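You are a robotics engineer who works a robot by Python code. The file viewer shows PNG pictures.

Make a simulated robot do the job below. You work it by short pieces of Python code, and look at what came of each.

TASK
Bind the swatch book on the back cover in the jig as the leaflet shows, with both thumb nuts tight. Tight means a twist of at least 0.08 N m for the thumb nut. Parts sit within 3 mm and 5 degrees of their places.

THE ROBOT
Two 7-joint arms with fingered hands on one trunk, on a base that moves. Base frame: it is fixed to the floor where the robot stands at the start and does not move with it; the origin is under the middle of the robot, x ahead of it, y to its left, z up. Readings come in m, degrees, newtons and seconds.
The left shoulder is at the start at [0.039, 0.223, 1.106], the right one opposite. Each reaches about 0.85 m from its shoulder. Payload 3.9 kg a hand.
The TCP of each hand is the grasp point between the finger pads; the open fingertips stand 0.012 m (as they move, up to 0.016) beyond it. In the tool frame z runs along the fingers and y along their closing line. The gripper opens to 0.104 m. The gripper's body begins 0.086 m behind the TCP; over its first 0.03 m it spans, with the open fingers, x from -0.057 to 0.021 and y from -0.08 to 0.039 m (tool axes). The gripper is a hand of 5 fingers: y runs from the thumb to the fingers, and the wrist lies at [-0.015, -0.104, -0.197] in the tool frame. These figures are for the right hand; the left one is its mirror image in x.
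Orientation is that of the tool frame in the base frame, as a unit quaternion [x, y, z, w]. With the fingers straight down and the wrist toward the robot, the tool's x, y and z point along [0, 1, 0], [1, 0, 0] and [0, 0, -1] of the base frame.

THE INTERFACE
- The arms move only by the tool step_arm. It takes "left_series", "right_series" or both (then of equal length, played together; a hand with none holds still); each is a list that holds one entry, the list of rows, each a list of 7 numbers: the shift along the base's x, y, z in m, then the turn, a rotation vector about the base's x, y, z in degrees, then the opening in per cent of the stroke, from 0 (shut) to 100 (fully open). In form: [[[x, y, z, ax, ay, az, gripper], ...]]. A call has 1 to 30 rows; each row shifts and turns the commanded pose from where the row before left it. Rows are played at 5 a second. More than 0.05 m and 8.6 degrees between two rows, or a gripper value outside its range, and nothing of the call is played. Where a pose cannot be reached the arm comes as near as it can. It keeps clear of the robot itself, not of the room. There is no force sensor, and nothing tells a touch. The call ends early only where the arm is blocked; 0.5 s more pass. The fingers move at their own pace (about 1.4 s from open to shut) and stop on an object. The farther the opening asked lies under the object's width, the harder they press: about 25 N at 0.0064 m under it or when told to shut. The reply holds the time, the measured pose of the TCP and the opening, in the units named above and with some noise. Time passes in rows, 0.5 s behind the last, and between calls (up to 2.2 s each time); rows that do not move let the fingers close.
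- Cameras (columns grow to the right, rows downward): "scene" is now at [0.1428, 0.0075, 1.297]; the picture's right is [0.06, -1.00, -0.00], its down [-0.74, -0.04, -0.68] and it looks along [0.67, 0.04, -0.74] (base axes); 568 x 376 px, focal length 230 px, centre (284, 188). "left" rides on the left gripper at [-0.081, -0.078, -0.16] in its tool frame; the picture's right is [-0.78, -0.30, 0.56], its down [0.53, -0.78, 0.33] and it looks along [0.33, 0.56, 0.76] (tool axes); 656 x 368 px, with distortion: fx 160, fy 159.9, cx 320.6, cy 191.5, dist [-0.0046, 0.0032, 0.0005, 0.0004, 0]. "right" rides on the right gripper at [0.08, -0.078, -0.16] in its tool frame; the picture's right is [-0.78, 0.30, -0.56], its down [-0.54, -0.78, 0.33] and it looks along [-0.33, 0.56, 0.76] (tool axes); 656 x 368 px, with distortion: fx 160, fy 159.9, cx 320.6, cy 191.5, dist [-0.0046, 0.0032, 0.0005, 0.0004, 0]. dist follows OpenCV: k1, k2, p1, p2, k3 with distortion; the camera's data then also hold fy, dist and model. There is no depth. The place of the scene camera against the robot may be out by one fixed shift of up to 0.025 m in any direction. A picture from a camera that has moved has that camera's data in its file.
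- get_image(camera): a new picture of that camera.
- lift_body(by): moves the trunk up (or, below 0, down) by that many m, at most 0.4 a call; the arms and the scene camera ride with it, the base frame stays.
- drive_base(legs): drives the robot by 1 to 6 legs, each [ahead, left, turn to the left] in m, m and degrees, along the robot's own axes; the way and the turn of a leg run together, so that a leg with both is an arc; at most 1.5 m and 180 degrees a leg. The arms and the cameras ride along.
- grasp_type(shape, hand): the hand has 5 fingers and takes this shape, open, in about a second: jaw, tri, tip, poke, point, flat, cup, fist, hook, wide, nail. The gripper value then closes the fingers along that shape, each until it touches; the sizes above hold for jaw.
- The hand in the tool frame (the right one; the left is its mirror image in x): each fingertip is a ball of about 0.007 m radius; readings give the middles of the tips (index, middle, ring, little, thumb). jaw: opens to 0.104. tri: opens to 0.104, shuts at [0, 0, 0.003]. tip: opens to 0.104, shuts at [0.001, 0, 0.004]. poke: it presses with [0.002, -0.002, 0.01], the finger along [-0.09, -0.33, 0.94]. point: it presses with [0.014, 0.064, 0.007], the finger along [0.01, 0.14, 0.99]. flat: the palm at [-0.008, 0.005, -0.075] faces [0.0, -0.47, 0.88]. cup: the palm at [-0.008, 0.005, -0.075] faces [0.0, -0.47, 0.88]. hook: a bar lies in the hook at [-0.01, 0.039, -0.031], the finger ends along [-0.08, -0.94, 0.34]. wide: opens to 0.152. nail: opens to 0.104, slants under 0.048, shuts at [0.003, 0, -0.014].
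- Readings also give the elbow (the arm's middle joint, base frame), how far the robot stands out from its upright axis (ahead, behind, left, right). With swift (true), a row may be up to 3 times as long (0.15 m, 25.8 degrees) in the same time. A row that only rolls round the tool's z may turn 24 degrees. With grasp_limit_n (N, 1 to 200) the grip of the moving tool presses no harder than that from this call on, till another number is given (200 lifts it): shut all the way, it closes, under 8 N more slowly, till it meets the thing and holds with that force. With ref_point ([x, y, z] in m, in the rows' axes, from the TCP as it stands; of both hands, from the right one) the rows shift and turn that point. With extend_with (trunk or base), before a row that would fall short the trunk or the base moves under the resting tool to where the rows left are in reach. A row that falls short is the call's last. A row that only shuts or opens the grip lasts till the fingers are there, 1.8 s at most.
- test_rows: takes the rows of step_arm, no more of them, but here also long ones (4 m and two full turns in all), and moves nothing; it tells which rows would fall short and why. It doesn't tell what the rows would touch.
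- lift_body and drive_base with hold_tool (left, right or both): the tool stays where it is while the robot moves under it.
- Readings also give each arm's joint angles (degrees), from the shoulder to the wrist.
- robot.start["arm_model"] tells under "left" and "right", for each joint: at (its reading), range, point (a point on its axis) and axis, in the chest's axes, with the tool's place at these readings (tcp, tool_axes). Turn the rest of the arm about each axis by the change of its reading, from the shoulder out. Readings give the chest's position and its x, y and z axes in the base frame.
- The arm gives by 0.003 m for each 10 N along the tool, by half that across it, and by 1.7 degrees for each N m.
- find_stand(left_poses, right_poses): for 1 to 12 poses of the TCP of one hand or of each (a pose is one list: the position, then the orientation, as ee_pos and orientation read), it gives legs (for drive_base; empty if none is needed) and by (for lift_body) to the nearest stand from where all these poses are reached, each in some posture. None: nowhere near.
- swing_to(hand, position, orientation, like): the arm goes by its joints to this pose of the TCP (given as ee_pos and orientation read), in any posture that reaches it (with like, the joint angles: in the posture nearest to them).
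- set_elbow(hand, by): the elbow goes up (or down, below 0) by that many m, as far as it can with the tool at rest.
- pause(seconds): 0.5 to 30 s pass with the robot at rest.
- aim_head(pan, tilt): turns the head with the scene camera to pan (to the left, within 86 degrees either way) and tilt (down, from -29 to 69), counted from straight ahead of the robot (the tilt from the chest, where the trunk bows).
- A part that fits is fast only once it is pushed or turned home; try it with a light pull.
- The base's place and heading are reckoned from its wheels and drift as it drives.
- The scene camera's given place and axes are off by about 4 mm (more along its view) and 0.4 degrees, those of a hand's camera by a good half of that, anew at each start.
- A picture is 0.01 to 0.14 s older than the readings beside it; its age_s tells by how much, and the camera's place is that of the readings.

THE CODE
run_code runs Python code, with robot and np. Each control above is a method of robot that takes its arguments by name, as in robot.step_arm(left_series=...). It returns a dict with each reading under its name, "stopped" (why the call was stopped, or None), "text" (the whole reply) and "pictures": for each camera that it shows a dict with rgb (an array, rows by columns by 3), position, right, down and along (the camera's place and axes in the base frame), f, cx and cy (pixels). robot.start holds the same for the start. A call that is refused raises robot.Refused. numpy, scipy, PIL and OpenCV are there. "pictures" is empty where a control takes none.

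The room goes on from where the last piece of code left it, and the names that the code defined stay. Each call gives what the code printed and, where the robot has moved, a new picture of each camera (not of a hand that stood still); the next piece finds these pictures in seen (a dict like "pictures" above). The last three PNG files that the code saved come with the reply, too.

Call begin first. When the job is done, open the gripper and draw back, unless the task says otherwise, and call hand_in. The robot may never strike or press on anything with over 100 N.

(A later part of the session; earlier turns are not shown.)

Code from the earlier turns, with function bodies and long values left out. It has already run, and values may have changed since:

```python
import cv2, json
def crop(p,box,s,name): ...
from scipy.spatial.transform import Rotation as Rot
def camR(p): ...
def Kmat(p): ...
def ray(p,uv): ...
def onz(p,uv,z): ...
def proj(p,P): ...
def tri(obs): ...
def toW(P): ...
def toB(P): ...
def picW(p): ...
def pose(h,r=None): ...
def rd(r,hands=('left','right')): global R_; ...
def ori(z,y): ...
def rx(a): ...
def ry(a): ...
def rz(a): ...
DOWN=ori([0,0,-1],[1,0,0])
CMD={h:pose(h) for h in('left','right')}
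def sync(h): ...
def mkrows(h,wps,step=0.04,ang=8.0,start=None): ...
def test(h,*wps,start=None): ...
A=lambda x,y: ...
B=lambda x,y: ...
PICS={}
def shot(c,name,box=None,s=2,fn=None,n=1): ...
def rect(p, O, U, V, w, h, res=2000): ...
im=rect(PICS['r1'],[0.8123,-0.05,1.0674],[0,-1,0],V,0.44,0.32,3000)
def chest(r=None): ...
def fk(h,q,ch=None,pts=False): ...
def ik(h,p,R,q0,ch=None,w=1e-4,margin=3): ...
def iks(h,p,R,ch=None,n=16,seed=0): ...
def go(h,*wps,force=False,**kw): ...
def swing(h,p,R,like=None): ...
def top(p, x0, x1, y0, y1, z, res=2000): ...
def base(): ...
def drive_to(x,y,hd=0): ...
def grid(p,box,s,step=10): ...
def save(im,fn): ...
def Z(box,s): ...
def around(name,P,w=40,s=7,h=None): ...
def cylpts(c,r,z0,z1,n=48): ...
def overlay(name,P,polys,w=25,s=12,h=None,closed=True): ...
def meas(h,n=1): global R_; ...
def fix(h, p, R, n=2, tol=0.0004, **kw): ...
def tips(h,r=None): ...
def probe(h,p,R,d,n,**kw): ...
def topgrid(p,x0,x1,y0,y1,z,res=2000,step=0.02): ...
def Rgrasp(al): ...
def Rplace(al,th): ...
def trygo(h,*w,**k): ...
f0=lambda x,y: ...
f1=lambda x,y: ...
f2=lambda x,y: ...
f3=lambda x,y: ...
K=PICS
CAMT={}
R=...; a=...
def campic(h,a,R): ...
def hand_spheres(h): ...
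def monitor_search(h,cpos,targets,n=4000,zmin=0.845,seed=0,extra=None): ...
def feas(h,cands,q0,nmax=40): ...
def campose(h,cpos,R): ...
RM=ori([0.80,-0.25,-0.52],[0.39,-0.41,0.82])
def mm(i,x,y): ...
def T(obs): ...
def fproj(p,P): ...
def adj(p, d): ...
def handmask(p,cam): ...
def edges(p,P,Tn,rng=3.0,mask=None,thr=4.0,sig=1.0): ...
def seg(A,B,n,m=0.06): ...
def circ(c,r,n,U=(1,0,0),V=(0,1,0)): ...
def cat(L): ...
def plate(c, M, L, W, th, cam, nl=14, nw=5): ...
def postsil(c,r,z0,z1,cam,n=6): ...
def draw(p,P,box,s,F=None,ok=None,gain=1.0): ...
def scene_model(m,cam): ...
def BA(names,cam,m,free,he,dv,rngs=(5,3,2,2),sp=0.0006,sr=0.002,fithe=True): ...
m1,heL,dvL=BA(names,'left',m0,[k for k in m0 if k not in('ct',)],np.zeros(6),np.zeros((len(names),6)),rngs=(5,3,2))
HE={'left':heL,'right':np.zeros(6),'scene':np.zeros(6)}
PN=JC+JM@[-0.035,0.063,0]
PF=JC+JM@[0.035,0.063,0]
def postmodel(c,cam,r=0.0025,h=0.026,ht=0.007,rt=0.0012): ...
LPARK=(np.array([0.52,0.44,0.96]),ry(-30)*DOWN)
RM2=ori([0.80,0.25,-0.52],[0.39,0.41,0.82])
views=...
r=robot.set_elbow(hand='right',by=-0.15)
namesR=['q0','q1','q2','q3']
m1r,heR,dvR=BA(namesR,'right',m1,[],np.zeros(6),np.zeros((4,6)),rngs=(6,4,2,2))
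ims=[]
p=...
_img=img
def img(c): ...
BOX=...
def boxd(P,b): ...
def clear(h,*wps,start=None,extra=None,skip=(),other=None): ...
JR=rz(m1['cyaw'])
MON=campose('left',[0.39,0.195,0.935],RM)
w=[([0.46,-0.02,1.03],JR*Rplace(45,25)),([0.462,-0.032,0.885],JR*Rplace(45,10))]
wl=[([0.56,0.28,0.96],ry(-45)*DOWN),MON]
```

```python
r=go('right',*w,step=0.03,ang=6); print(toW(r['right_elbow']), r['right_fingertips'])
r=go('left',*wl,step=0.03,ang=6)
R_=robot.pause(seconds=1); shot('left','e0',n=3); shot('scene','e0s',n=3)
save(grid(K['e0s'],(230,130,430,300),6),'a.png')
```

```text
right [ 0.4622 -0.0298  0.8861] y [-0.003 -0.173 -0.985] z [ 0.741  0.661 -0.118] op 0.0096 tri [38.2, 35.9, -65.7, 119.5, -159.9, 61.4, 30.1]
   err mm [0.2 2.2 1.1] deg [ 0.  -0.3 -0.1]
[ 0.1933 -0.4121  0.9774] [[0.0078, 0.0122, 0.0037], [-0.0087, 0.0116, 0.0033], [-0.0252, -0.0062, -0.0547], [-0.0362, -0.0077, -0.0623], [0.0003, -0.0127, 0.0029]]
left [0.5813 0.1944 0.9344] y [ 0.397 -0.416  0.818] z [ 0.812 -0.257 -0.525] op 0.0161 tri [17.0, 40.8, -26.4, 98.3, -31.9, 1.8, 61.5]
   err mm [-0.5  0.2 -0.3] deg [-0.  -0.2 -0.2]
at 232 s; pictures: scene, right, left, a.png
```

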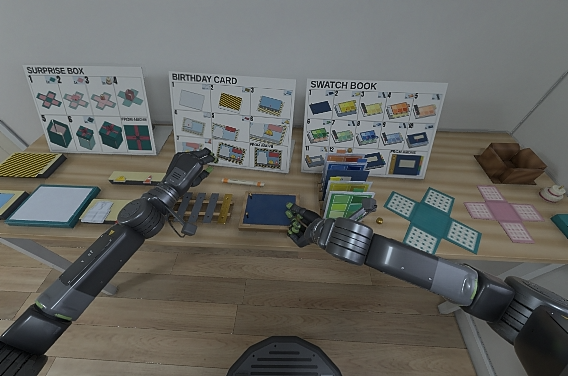

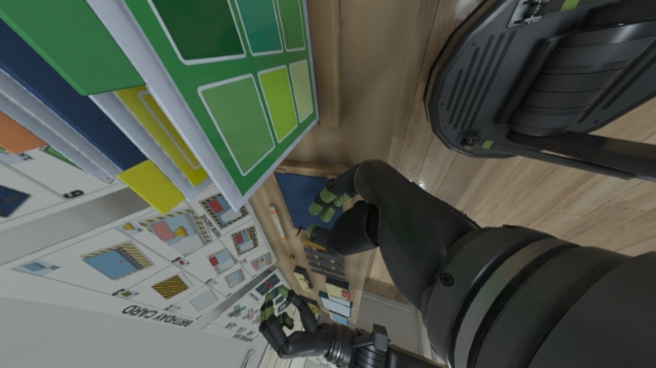

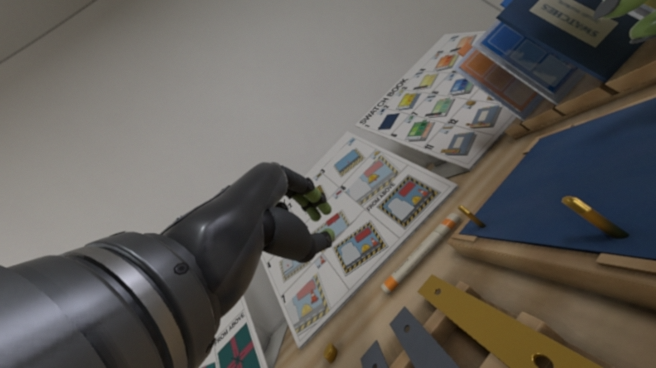

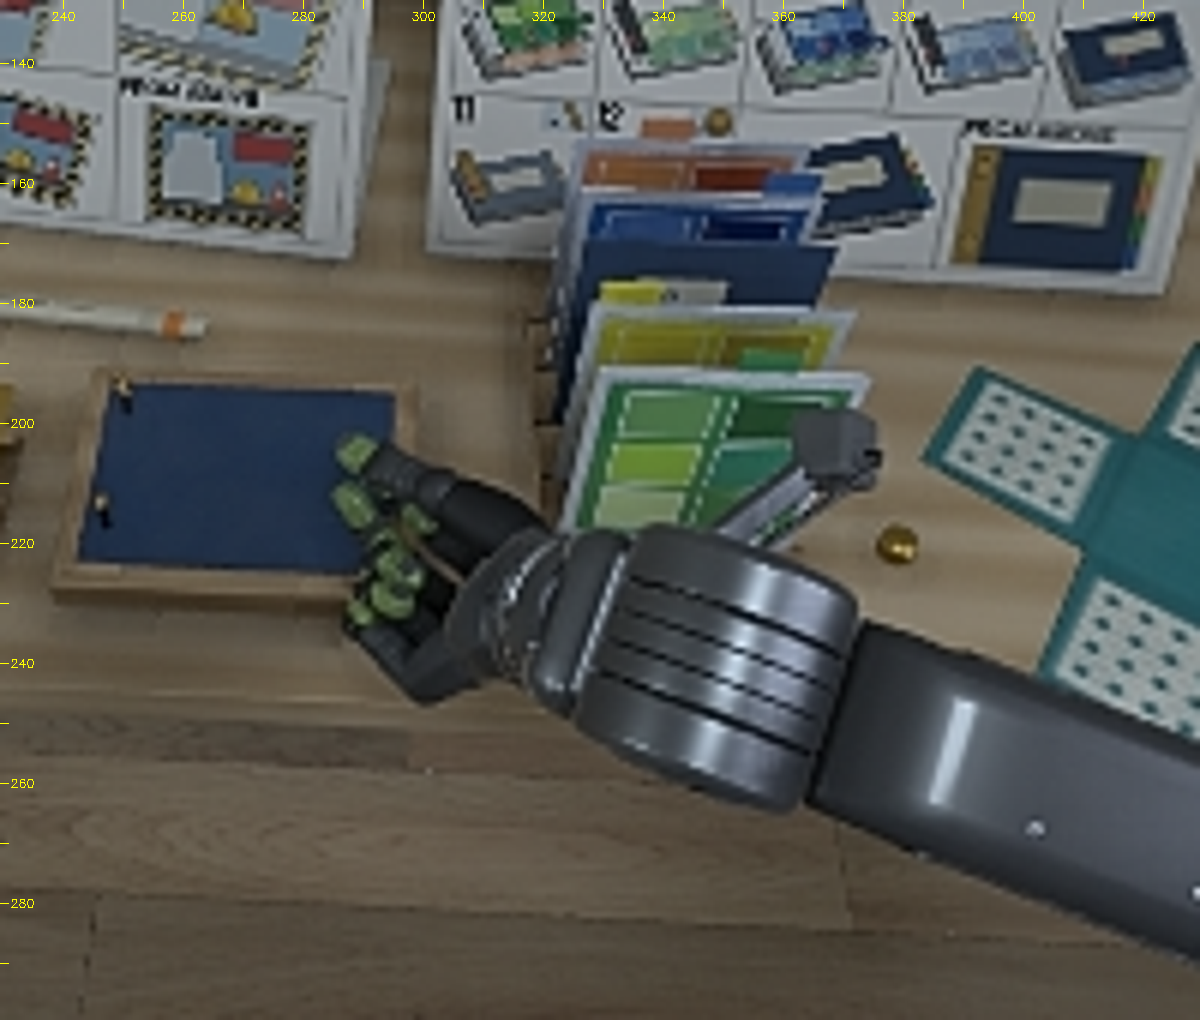

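```python
Rside=ori([0.1,1,-0.1],[0.72,0.0,0.70])
w=[([0.45,-0.02,1.05],JR*Rplace(45,25)),([0.42,-0.03,1.12],Rside)]
clear('right',*w,other=MON)
r=go('right',*w,step=0.03,ang=6)
R_=robot.pause(seconds=1); p=shot('scene','e1s',n=4); a,R=pose('right')
tp=np.array(R_['right_fingertips']); print(tp)
im=rect(p,a+R.apply([0,0.07,0.03]),-R.as_matrix()[:,2],-R.as_matrix()[:,1],0.16,0.14,6000); im=np.clip(im*1.5,0,255).astype(np.uint8)
for k in range(-12,4): cv2.line(im,(int((0.03-k*.01)*6000),0),(int((0.03-k*.01)*6000),840),(255,255,0),1 if k else 2)
for k in range(-7,8): cv2.line(im,(0,int((0.07-k*.01)*6000)),(960,int((0.07-k*.01)*6000)),(255,255,0),1 if k else 2)
for t in tp[[0,1,4]]: cv2.circle(im,(int((0.03-t[2])*6000),int((0.07-t[1])*6000)),42,(255,0,0),1)
save(im,'a.png')
```

```text
clear {'jig': (0.037, 0, 1)}
NOT MOVED: right hand would fall short: row 14, 15, 16, 17, 18, 19, 20, 21, 22, 23, 24, 25, 26, 27, 28 (row 14: joint 5 at its end (1 is at the shoulder); short by 0.003 m and 5.0 degrees; another posture of the arm reaches the last pose; with extend_with the robot looks for a place from which the rows are in reach)
Traceback (most recent call last):
  File "code63", line 5, in <module>
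    r=go('right',*w,step=0.03,ang=6)
  File "code12", line 9, in go
    print('NOT MOVED:',t['text'].split('\n')[0]); raise RuntimeError('reach')
                                                  ^^^^^^^^^^^^^^^^^^^^^^^^^^^
RuntimeError: reach
at 232 s; pictures: scene
```

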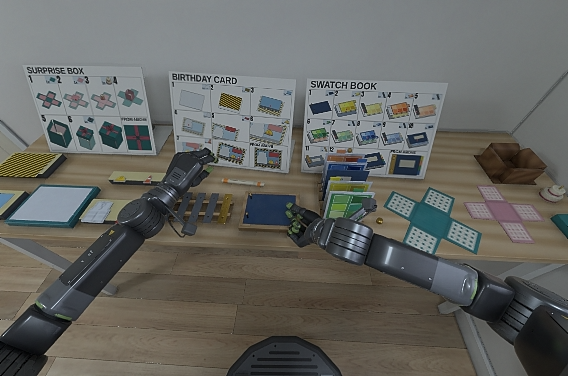

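```python
Rside=ori([0.0,1,-0.45],[0.72,0.25,0.62])
w=[([0.45,-0.02,1.02],JR*Rplace(45,25)),([0.48,-0.12,1.08],Rgrasp(45)),([0.44,-0.15,1.10],Rside)]
clear('right',*w,other=MON)
r=go('right',*w,step=0.03,ang=6)
R_=robot.pause(seconds=1); p=shot('scene','e1s',n=4); a,R=pose('right')
tp=np.array(R_['right_fingertips']); print(tp, R.inv().apply(p['position']-a))
im=rect(p,a+R.apply([0,0.07,0.03]),-R.as_matrix()[:,2],-R.as_matrix()[:,1],0.16,0.14,6000); im=np.clip(im*1.5,0,255).astype(np.uint8)
for k in range(-12,4): cv2.line(im,(int((0.03-k*.01)*6000),0),(int((0.03-k*.01)*6000),840),(255,255,0),1 if k else 2)
for k in range(-7,8): cv2.line(im,(0,int((0.07-k*.01)*6000)),(960,int((0.07-k*.01)*6000)),(255,255,0),1 if k else 2)
for t in tp[[0,1,4]]: cv2.circle(im,(int((0.03-t[2])*6000),int((0.07-t[1])*6000)),42,(255,0,0),1)
save(im,'a.png')
```

```text
clear {'jig': (0.034, 0, 1)}
right [ 0.445  -0.1443  1.0988] y [0.801 0.26  0.539] z [ 0.017  0.89  -0.455] op 0.0096 tri [21.7, 24.1, 6.2, 115.2, -90.1, 66.9, -172.6]
   err mm [ 5.   5.7 -1.2] deg [-2.8  5.1 -3.5]
[[ 0.0078  0.0122  0.0037]
 [-0.0087  0.0116  0.0033]
 [-0.0252 -0.0062 -0.0547]
 [-0.0362 -0.0077 -0.0623]
 [ 0.0003 -0.0127  0.0029]] [ 0.4543 -0.0872 -0.0149]
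at 242 s; pictures: scene, right, a.png
```

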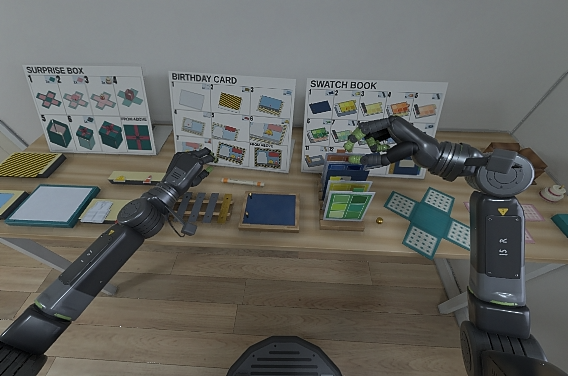

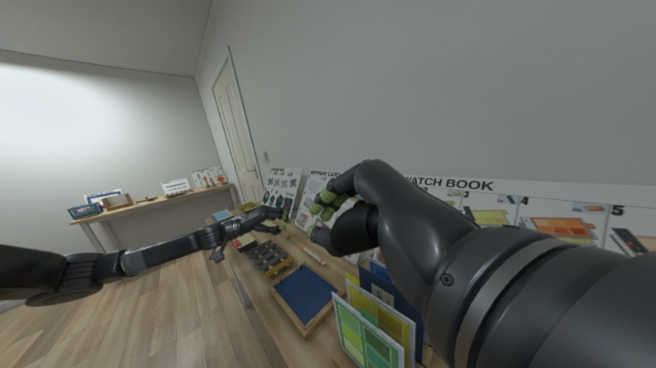

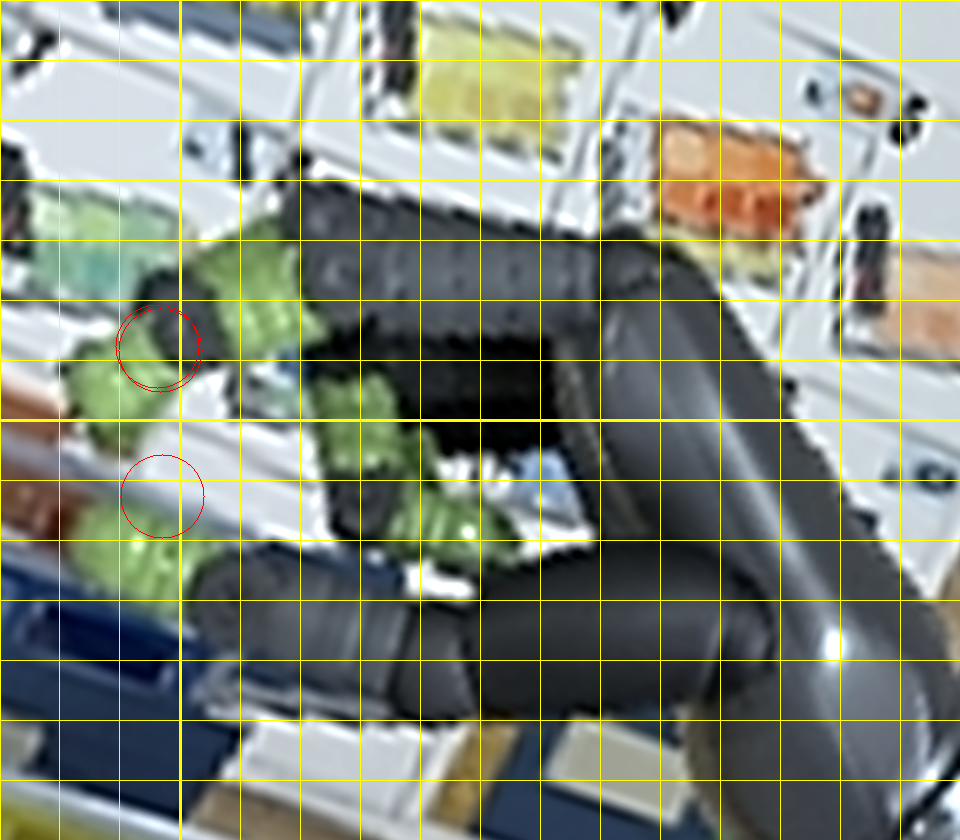

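```python
sync('right')
r=go('right',([0.50,-0.24,1.06],Rgrasp(40)),([0.55,-0.29,0.99],Rgrasp(40)))
R_=robot.pause(seconds=1); shot('right','k4',n=3)
for n in('k0','k1','k2','k3'): K[n+'c']=adj(K[n],heR)
for n,o in dict(greenTR=[('k0',f0(503,452)),('k1',f1(937,485)),('k3',f3(972,897))],yelTR=[('k2',f2(212,1235)),('k3',f3(1046,891))],yelBR=[('k1',f1(1098,443)),('k2',f2(412,1196)),('k3',f3(1020,1076))],
   greenBR=[('k1',f1(1070,490)),('k3',f3(962,1117)),('k0',f0(548,484))],covTL=[('k1',f1(875,226)),('k3',f3(921,804))],covBR=[('k1',f1(1128,405)),('k2',f2(440,1141)),('k3',f3(1060,1047))],
   blueTL=[('k1',f1(943,195)),('k2',f2(207,972))],orTL=[('k1',f1(1002,168)),('k2',f2(268,927))],orTR=[('k1',f1(1165,246)),('k2',f2(421,979)),('k3',f3(1143,884))]).items():
    print(n,*tri([(K[a+'c'],b) for a,b in o]))
def leafM(yaw,lean=0): return (rz(yaw)*ry(lean)).as_matrix()@np.array([[0,0,-1],[0,1,0],[1,0,0.]])  # cols a,b,n
def rackleaf(x,y,z,yaw,lean=0,n=12):
    M=leafM(yaw,lean); TR=np.array([x,y,z]); TL=TR+M[:,1]*0.11
    return [seg(TR,TL,n,0),seg(TR,TR-M[:,0]*0.134,n,0),seg(TL,TL-M[:,0]*0.134,n,0)]
P=cat(sum([rackleaf(0.4635+0.035*i,-0.2335-0.0016*i,0.957,-2.7) for i in range(5)],[]))[0]
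ims=[draw(K[n],P,(0,40,350,368),2.1,gain=1.5) for n in('k1c','k2c','k3c','k4')]
save(np.vstack([np.hstack(ims[:2]),np.hstack(ims[2:])]),'a.png')
```

```text
right [ 0.5497 -0.2894  0.9906] y [ 1.    -0.002 -0.003] z [-0.001  0.646 -0.763] op 0.0096 tri [34.7, 39.4, -5.1, 91.3, -109.8, 76.0, -155.9]
   err mm [-0.3  0.6  0.6] deg [ 0.2  0.2 -0.1]
greenTR [ 0.4614 -0.2312  0.9551] [array([3.6, 0.9]), array([-3.1, -3.7]), array([-6.8, -2.8])]
yelTR [ 0.496  -0.2369  0.956 ] [array([ 1.3, -0.1]), array([-0.4, -0.5])]
yelBR [ 0.4995 -0.2369  0.821 ] [array([2.7, 0.3]), array([-0.9, -0.2]), array([-2.4, -0.5])]
greenBR [ 0.4643 -0.2361  0.8223] [array([ 1.2, -0.2]), array([-1.3, -0.4]), array([-0.1,  0.2])]
covTL [ 0.5407 -0.1259  0.9532] [array([2.4, 0.7]), array([-1.4, -1.2])]
covBR [ 0.5357 -0.239   0.8199] [array([ 1.2, -0.2]), array([0.2, 0.5]), array([-1.6, -0.5])]
blueTL [ 0.5719 -0.1286  0.9549] [array([ 0., -0.]), array([0., 0.])]
orTL [ 0.6072 -0.1322  0.9561] [array([-0.2, -0.4]), array([0.3, 0.3])]
orTR [ 0.603  -0.2399  0.9537] [array([-1.4, -0.3]), array([-0. , -0.2]), array([0.9, 0.6])]
at 245 s; pictures: scene, right, a.png
```

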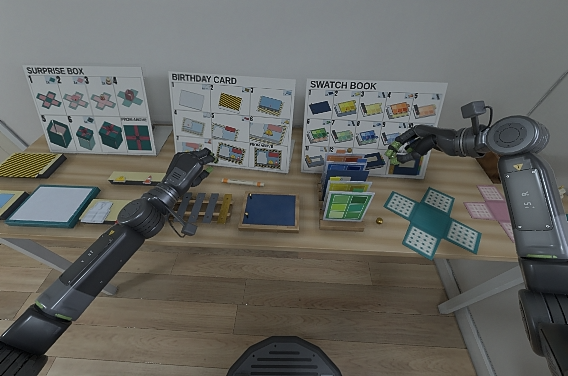

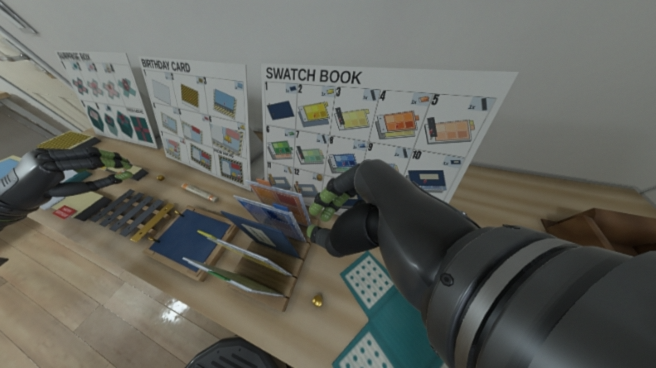

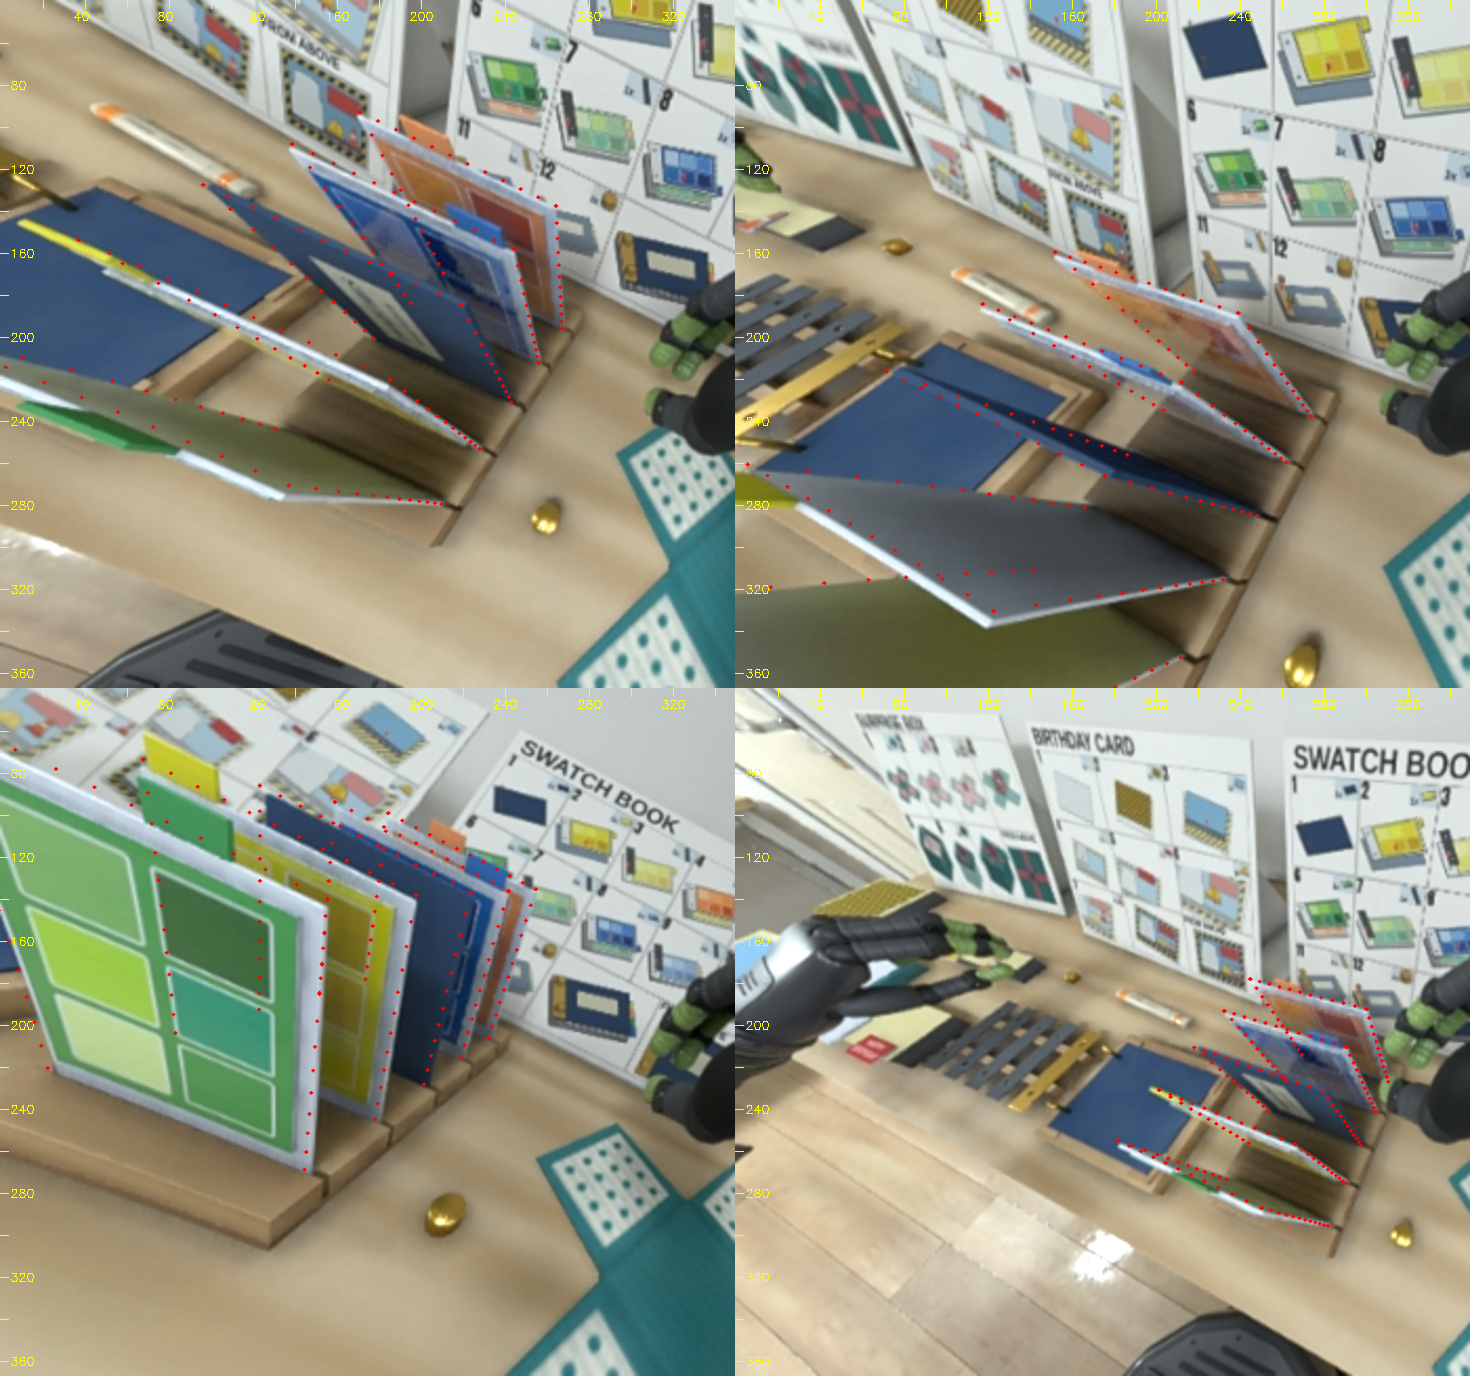

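```python
AL=40
def grasp_pose(TR,yaw=-2.7,lean=0,db=0.014,da=0.013,bias=0.0):
    M=leafM(yaw,lean); R=rz(yaw)*ry(lean)*Rgrasp(AL); c=np.array(TR)+M[:,1]*db-M[:,0]*da
    return c-R.apply([0,-0.0004-bias,0.0035]),R
TRy=np.array([0.4965,-0.2365,0.955])
G,RG=grasp_pose(TRy,lean=-1.2,bias=-0.0008); print(G)
zt=RG.apply([0,0,1])
r=go('right',(G-zt*0.05,RG,9),(G-zt*0.028,RG,9),step=0.02)
fix('right',G-zt*0.028,RG); print(R_['right_fingertips'],R_['right_opening'])
p=shot('right','g0',n=3)
P=np.vstack([cat(rackleaf(*TRy,-2.7,-1.2,25))[0],tips('right')[[0,1,4]]])
save(draw(p,P,(230,160,370,290),8,gain=1.6),'a.png')
```

```text
[ 0.4969 -0.2248  0.9447]
right [ 0.4951 -0.2427  0.9658] y [ 0.999 -0.05   0.017] z [ 0.046  0.642 -0.765] op 0.0094 tri [21.0, 38.9, -2.9, 109.8, -117.4, 71.6, -144.2]
   err mm [-0.4  0.  -0.3] deg [ 0.1  0.2 -0.2]
fix [ 0.4962 -0.2415  0.9648] err [ 0.6  1.2 -1.3] [ 0.03 -0.21  0.26]
[[0.0078, 0.0122, 0.0037], [-0.0087, 0.0116, 0.0033], [-0.0252, -0.0062, -0.0547], [-0.0362, -0.0077, -0.0623], [-0.0001, -0.0114, 0.0037]] 0.0094
at 251 s; pictures: scene, right, a.png
```

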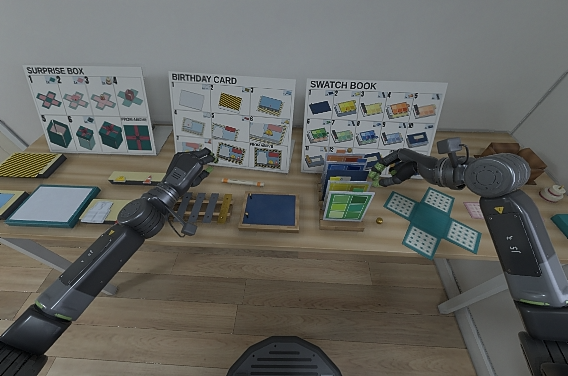

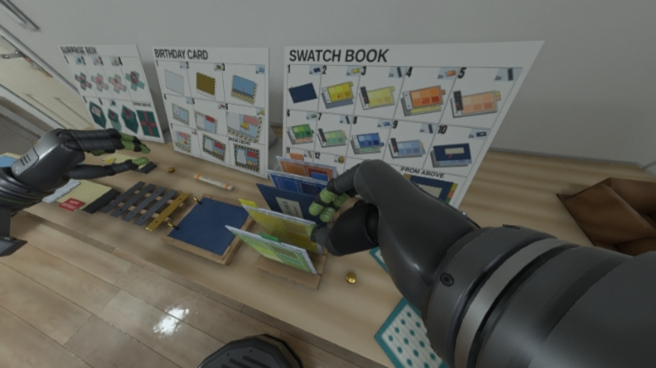

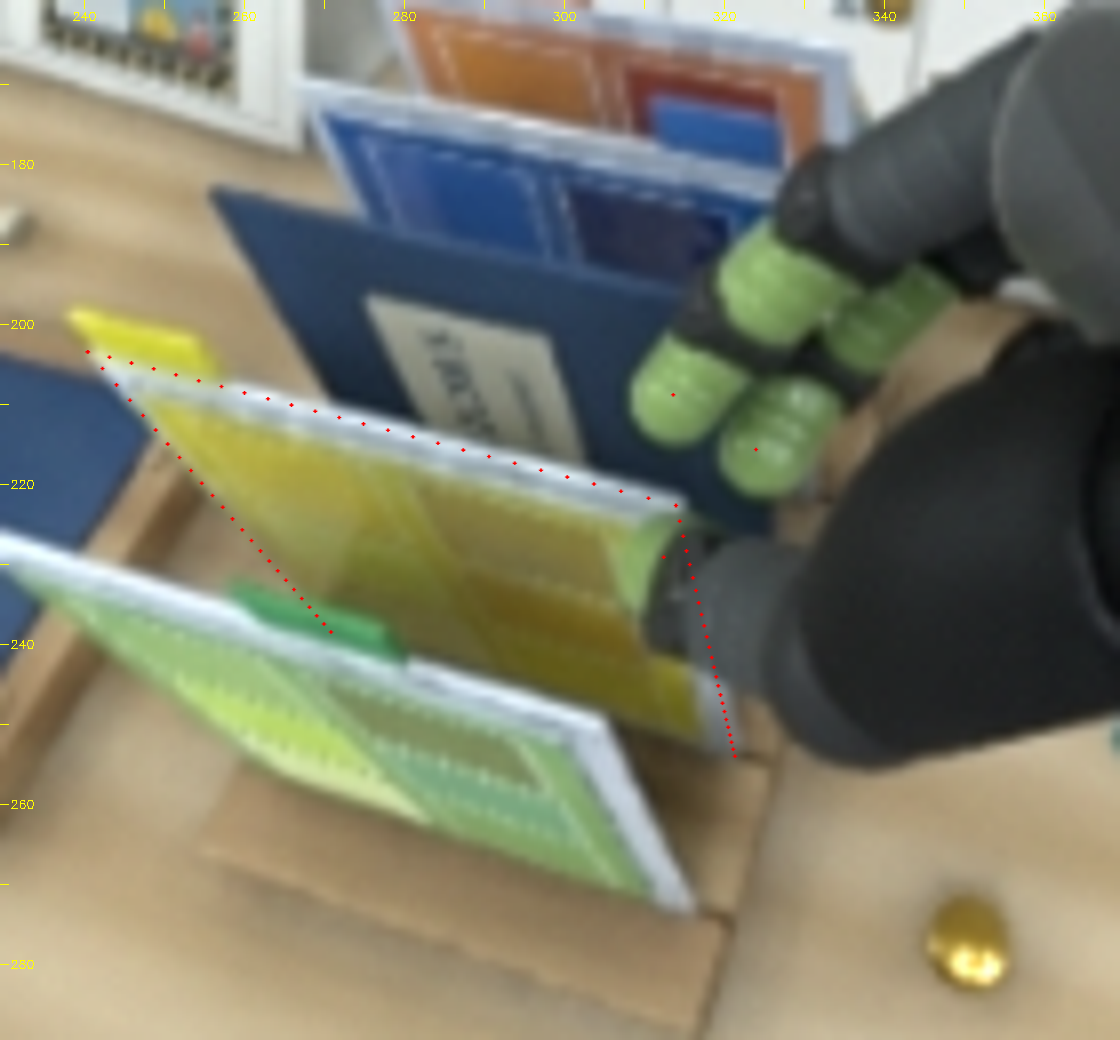

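```python
CMD['right']=meas('right',2)
r=go('right',(G,RG,9),step=0.005)
p=shot('right','g1',n=3); print(R_['right_fingertips'])
P=np.vstack([cat(rackleaf(*TRy,-2.7,-1.2,25))[0],tips('right')[[0,1,4]]])
save(draw(p,P,(230,160,370,290),8,gain=1.6),'a.png')
```

```text
right [ 0.4974 -0.2248  0.9439] y [ 0.999 -0.043  0.024] z [ 0.046  0.641 -0.766] op 0.0094 tri [19.5, 36.0, -4.9, 109.3, -120.6, 69.2, -145.2]
   err mm [ 0.5 -0.1 -0.8] deg [-0.  -0.2  0.2]
[[0.0078, 0.0122, 0.0037], [-0.0087, 0.0116, 0.0033], [-0.0252, -0.0062, -0.0547], [-0.0362, -0.0077, -0.0623], [-0.0001, -0.0114, 0.0037]]
at 253 s; pictures: scene, right, a.png
```

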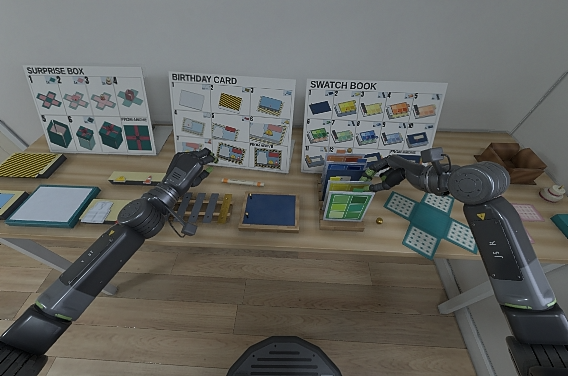

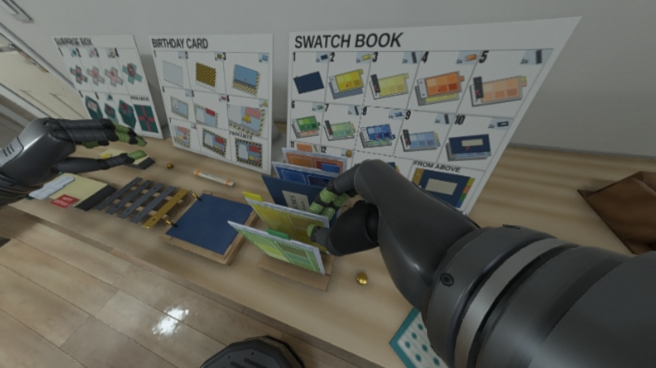

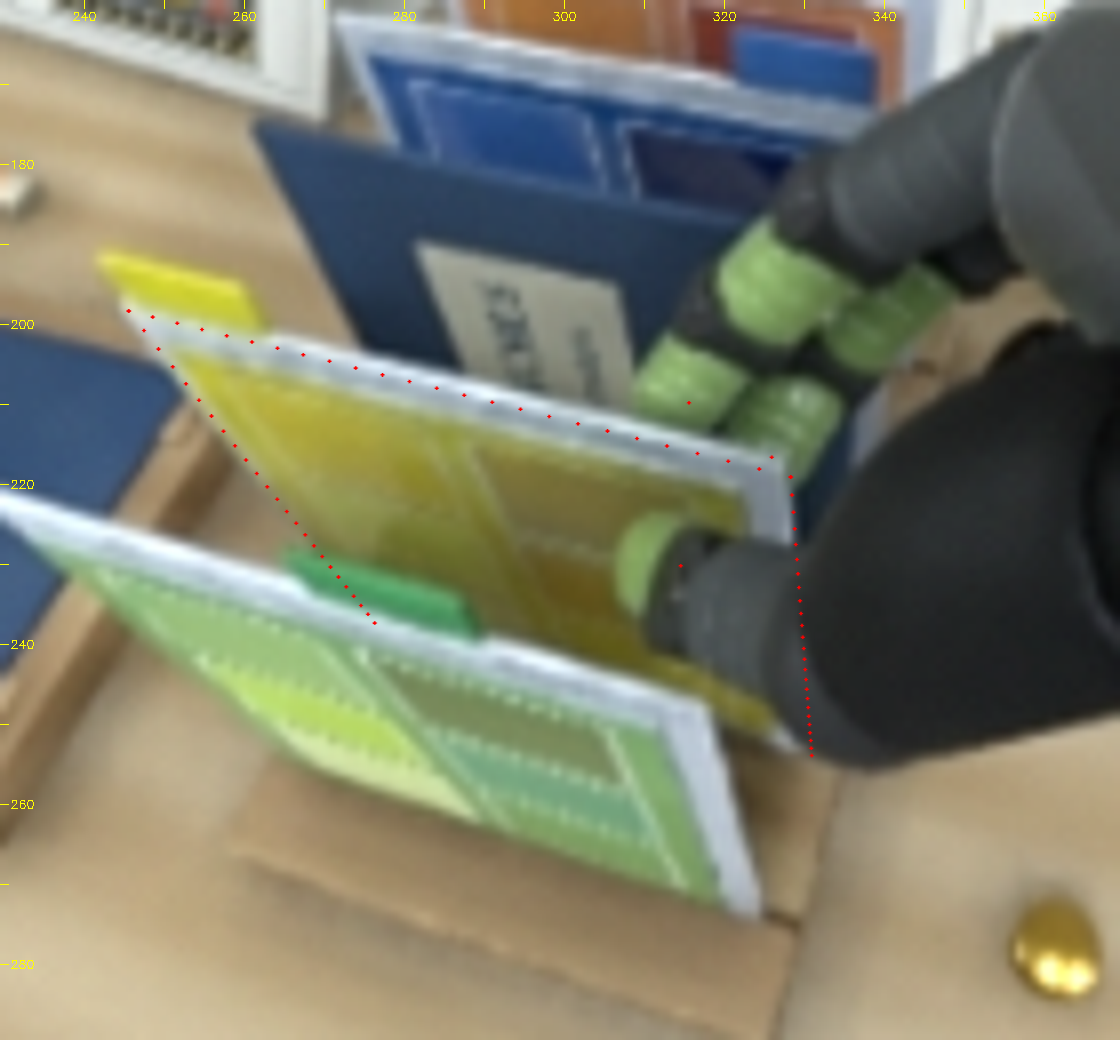

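```python
r=go('right',(None,None,0),grasp_limit_n=20); R_=robot.pause(seconds=0.6); print(R_['right_fingertips'],R_['right_opening'])
p=shot('right','g2',n=2)
im1=draw(p,cat(rackleaf(*TRy,-2.7,-1.2,25))[0],(230,160,370,290),5,gain=1.6)
up=leafM(-2.7,-1.2)[:,0]
r=go('right',(G+up*0.025,RG),step=0.005); print(R_['right_fingertips'],R_['right_opening'])
p=shot('right','g3',n=2)
im2=draw(p,cat(rackleaf(*(TRy+up*0.025),-2.7,-1.2,25))[0],(230,160,370,290),5,gain=1.6)
save(np.hstack([im1,im2]),'a.png')
```

```text
right [ 0.4976 -0.2249  0.9441] y [ 0.999 -0.043  0.024] z [ 0.046  0.641 -0.766] op 0.0008 tri [19.5, 36.0, -4.8, 109.4, -120.6, 69.2, -145.2]
   err mm [ 0.7 -0.2 -0.6] deg [-0.  -0.2  0.2]
[[0.0096, 0.0046, 0.0042], [-0.0117, 0.0059, 0.0031], [-0.0246, -0.0073, -0.0632], [-0.0359, -0.0064, -0.068], [-0.0001, -0.0077, 0.0035]] 0.0003
right [ 0.4958 -0.2239  0.9699] y [ 0.999 -0.051  0.016] z [ 0.045  0.638 -0.769] op 0.0003 tri [22.3, 37.3, -5.0, 111.1, -120.1, 72.2, -141.6]
   err mm [-0.5  0.8  0.2] deg [-0.2  0.3 -0.2]
[[0.0072, 0.0057, 0.0038], [-0.0117, 0.0059, 0.0031], [-0.0262, -0.0037, -0.0651], [-0.0371, -0.0046, -0.0708], [-0.0012, -0.0073, 0.0026]] 0.0003
at 256 s; pictures: scene, right, a.png
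```

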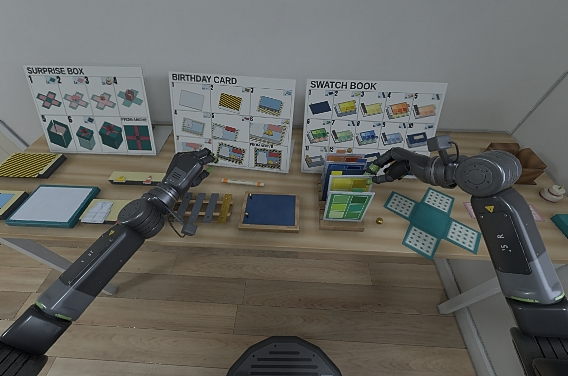

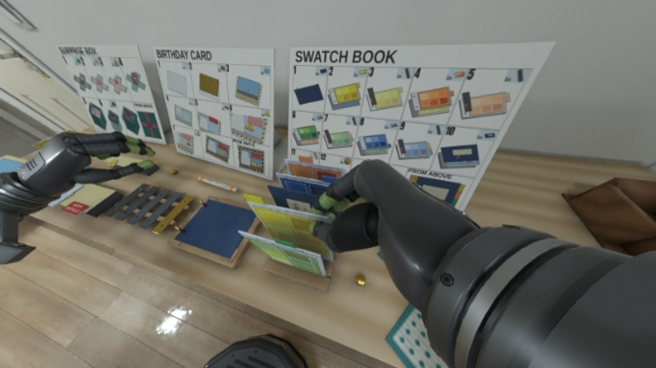

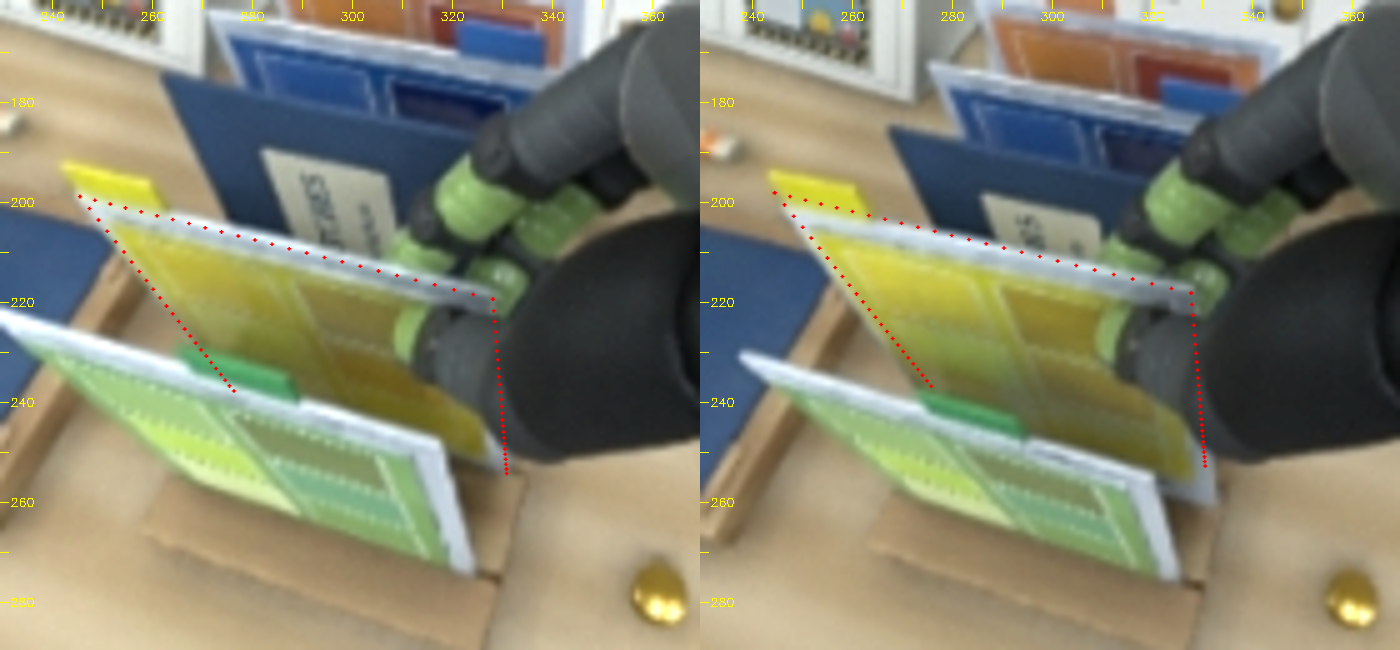

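```python
def leaf_in_tool(TR,yaw,lean,G,RG):
    M=leafM(yaw,lean); o=np.array(TR)+M[:,1]*0.055-M[:,0]*0.138+M[:,2]*0.0007
    return RG.inv().apply(o-G),RG.inv()*Rot.from_matrix(M)
LT=leaf_in_tool(TRy,-2.7,-1.2,G,RG)
def leaf_spheres(LT):
    pts=np.array([[a,b,0] for a in(-0.012,0.06,0.138) for b in(-0.055,0,0.055)]); return np.c_[LT[0]+LT[1].apply(pts),np.full(9,0.003)]
PM=(PN+PF)/2; ZTOP=0.8232+0.027
FLAT=JR*Rot.from_matrix(np.array([[0,1,0],[-1,0,0],[0,0,1.]]))   # a=-Y, b=+X, n=+Z
def leaf_target(z,th,d=(0,0,0)): return np.array([PM[0],PM[1],z])+d, JR*rx(-th)*JR.inv()*FLAT
def tcp_for(LT,tgt): R=tgt[1]*LT[1].inv(); return tgt[0]-R.apply(LT[0]),R
w=[(G+up*0.19,RG),(np.array([0.48,-0.10,1.13]),rx(-55)*JR*Rplace(AL,0)),tcp_for(LT,leaf_target(0.96,30)),tcp_for(LT,leaf_target(0.875,10))]
print([x[0] for x in w]); 
clear('right',*w[1:],start=w[0],extra=leaf_spheres(LT),other=MON); test('right',*w)
```

```text
[array([ 0.4929, -0.2246,  1.1346]), array([ 0.48, -0.1 ,  1.13]), array([ 0.4618, -0.0177,  1.0236]), array([ 0.461 , -0.0328,  0.8969])]
clear {'rack': (0.019, 0, 10), 'jig': (0.035, 2, 1), 'posts': (0.02, 2, 11)}
every row is in reach
right fingertips at the last pose, as now bent (base frame): [[0.557, 0.017, 0.891], [0.54, 0.022, 0.889], [0.502, -0.036, 0.907], [0.49, -0.037, 0.907], [0.548, 0.02, 0.903]]
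at 256 s; pictures: scene
```

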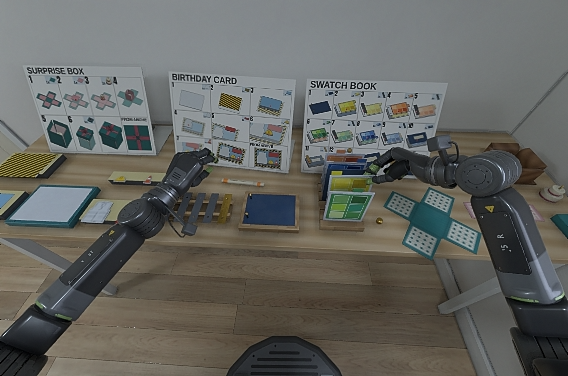

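```python
r=go('right',w[0],step=0.02); print(r['right_fingertips'])
r=go('right',w[1],w[2],tcp_for(LT,leaf_target(0.885,10)),step=0.02,ang=5); print(r['right_fingertips'],toW(r['right_elbow']))
R_=robot.pause(seconds=1)
def leaf_model(o,R,cam,th=0.0015,a1=0.138,na=26):
    M=R.as_matrix(); P=lambda a,b,n=0:o+M@[a,b,n]; L=[]
    for A,B,N,n in(((-0.012,-0.055),(-0.012,0.055),(-1,0),22),((-0.012,-0.055),(a1,-0.055),(0,-1),na),((-0.012,0.055),(a1,0.055),(0,1),na)):
        dz=-th*((M[:,0]*N[0]+M[:,1]*N[1])@(cam-P(*A))>0); L.append(seg(P(*A,dz),P(*B,dz),n,0.04))
    for k in(-1,1): L.append(circ(P(0,k*0.035),0.003,16,M[:,0],M[:,1]))
    return cat(L)
def held(LT,h='right'):
    a,R=pose(h); return a+R.apply(LT[0]),R*LT[1]
p=shot('left','h0',n=3); o,Rl=held(LT)
save(draw(p,leaf_model(o,Rl,p['position'])[0],(380,0,656,290),4,gain=1.4),'a.png')
```

```text
right [ 0.4922 -0.2239  1.1364] y [ 0.999 -0.049  0.016] z [ 0.044  0.642 -0.766] op 0.0003 tri [48.2, 40.2, -7.0, 111.9, -112.0, 91.6, -128.0]
   err mm [-0.7  0.7  1.8] deg [ 0.   0.3 -0.1]
[[0.0072, 0.0057, 0.0038], [-0.0117, 0.0059, 0.0031], [-0.0262, -0.0037, -0.0651], [-0.0371, -0.0046, -0.0708], [-0.0008, -0.0073, 0.0025]]
right [ 0.4606 -0.032   0.9069] y [-0.012 -0.179 -0.984] z [ 0.675  0.724 -0.14 ] op 0.0003 tri [58.8, 41.9, -84.2, 121.0, -151.0, 53.9, 38.7]
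   err mm [-0.5  0.7  0. ] deg [-0.3  0.2  0.2]
[[0.0104, 0.0029, 0.0023], [-0.0091, 0.0068, 0.0036], [-0.0262, -0.0037, -0.0651], [-0.0371, -0.0046, -0.0708], [-0.0008, -0.0076, 0.0026]] [ 0.2369 -0.4368  1.0567]
at 268 s; pictures: scene, right, a.png
```

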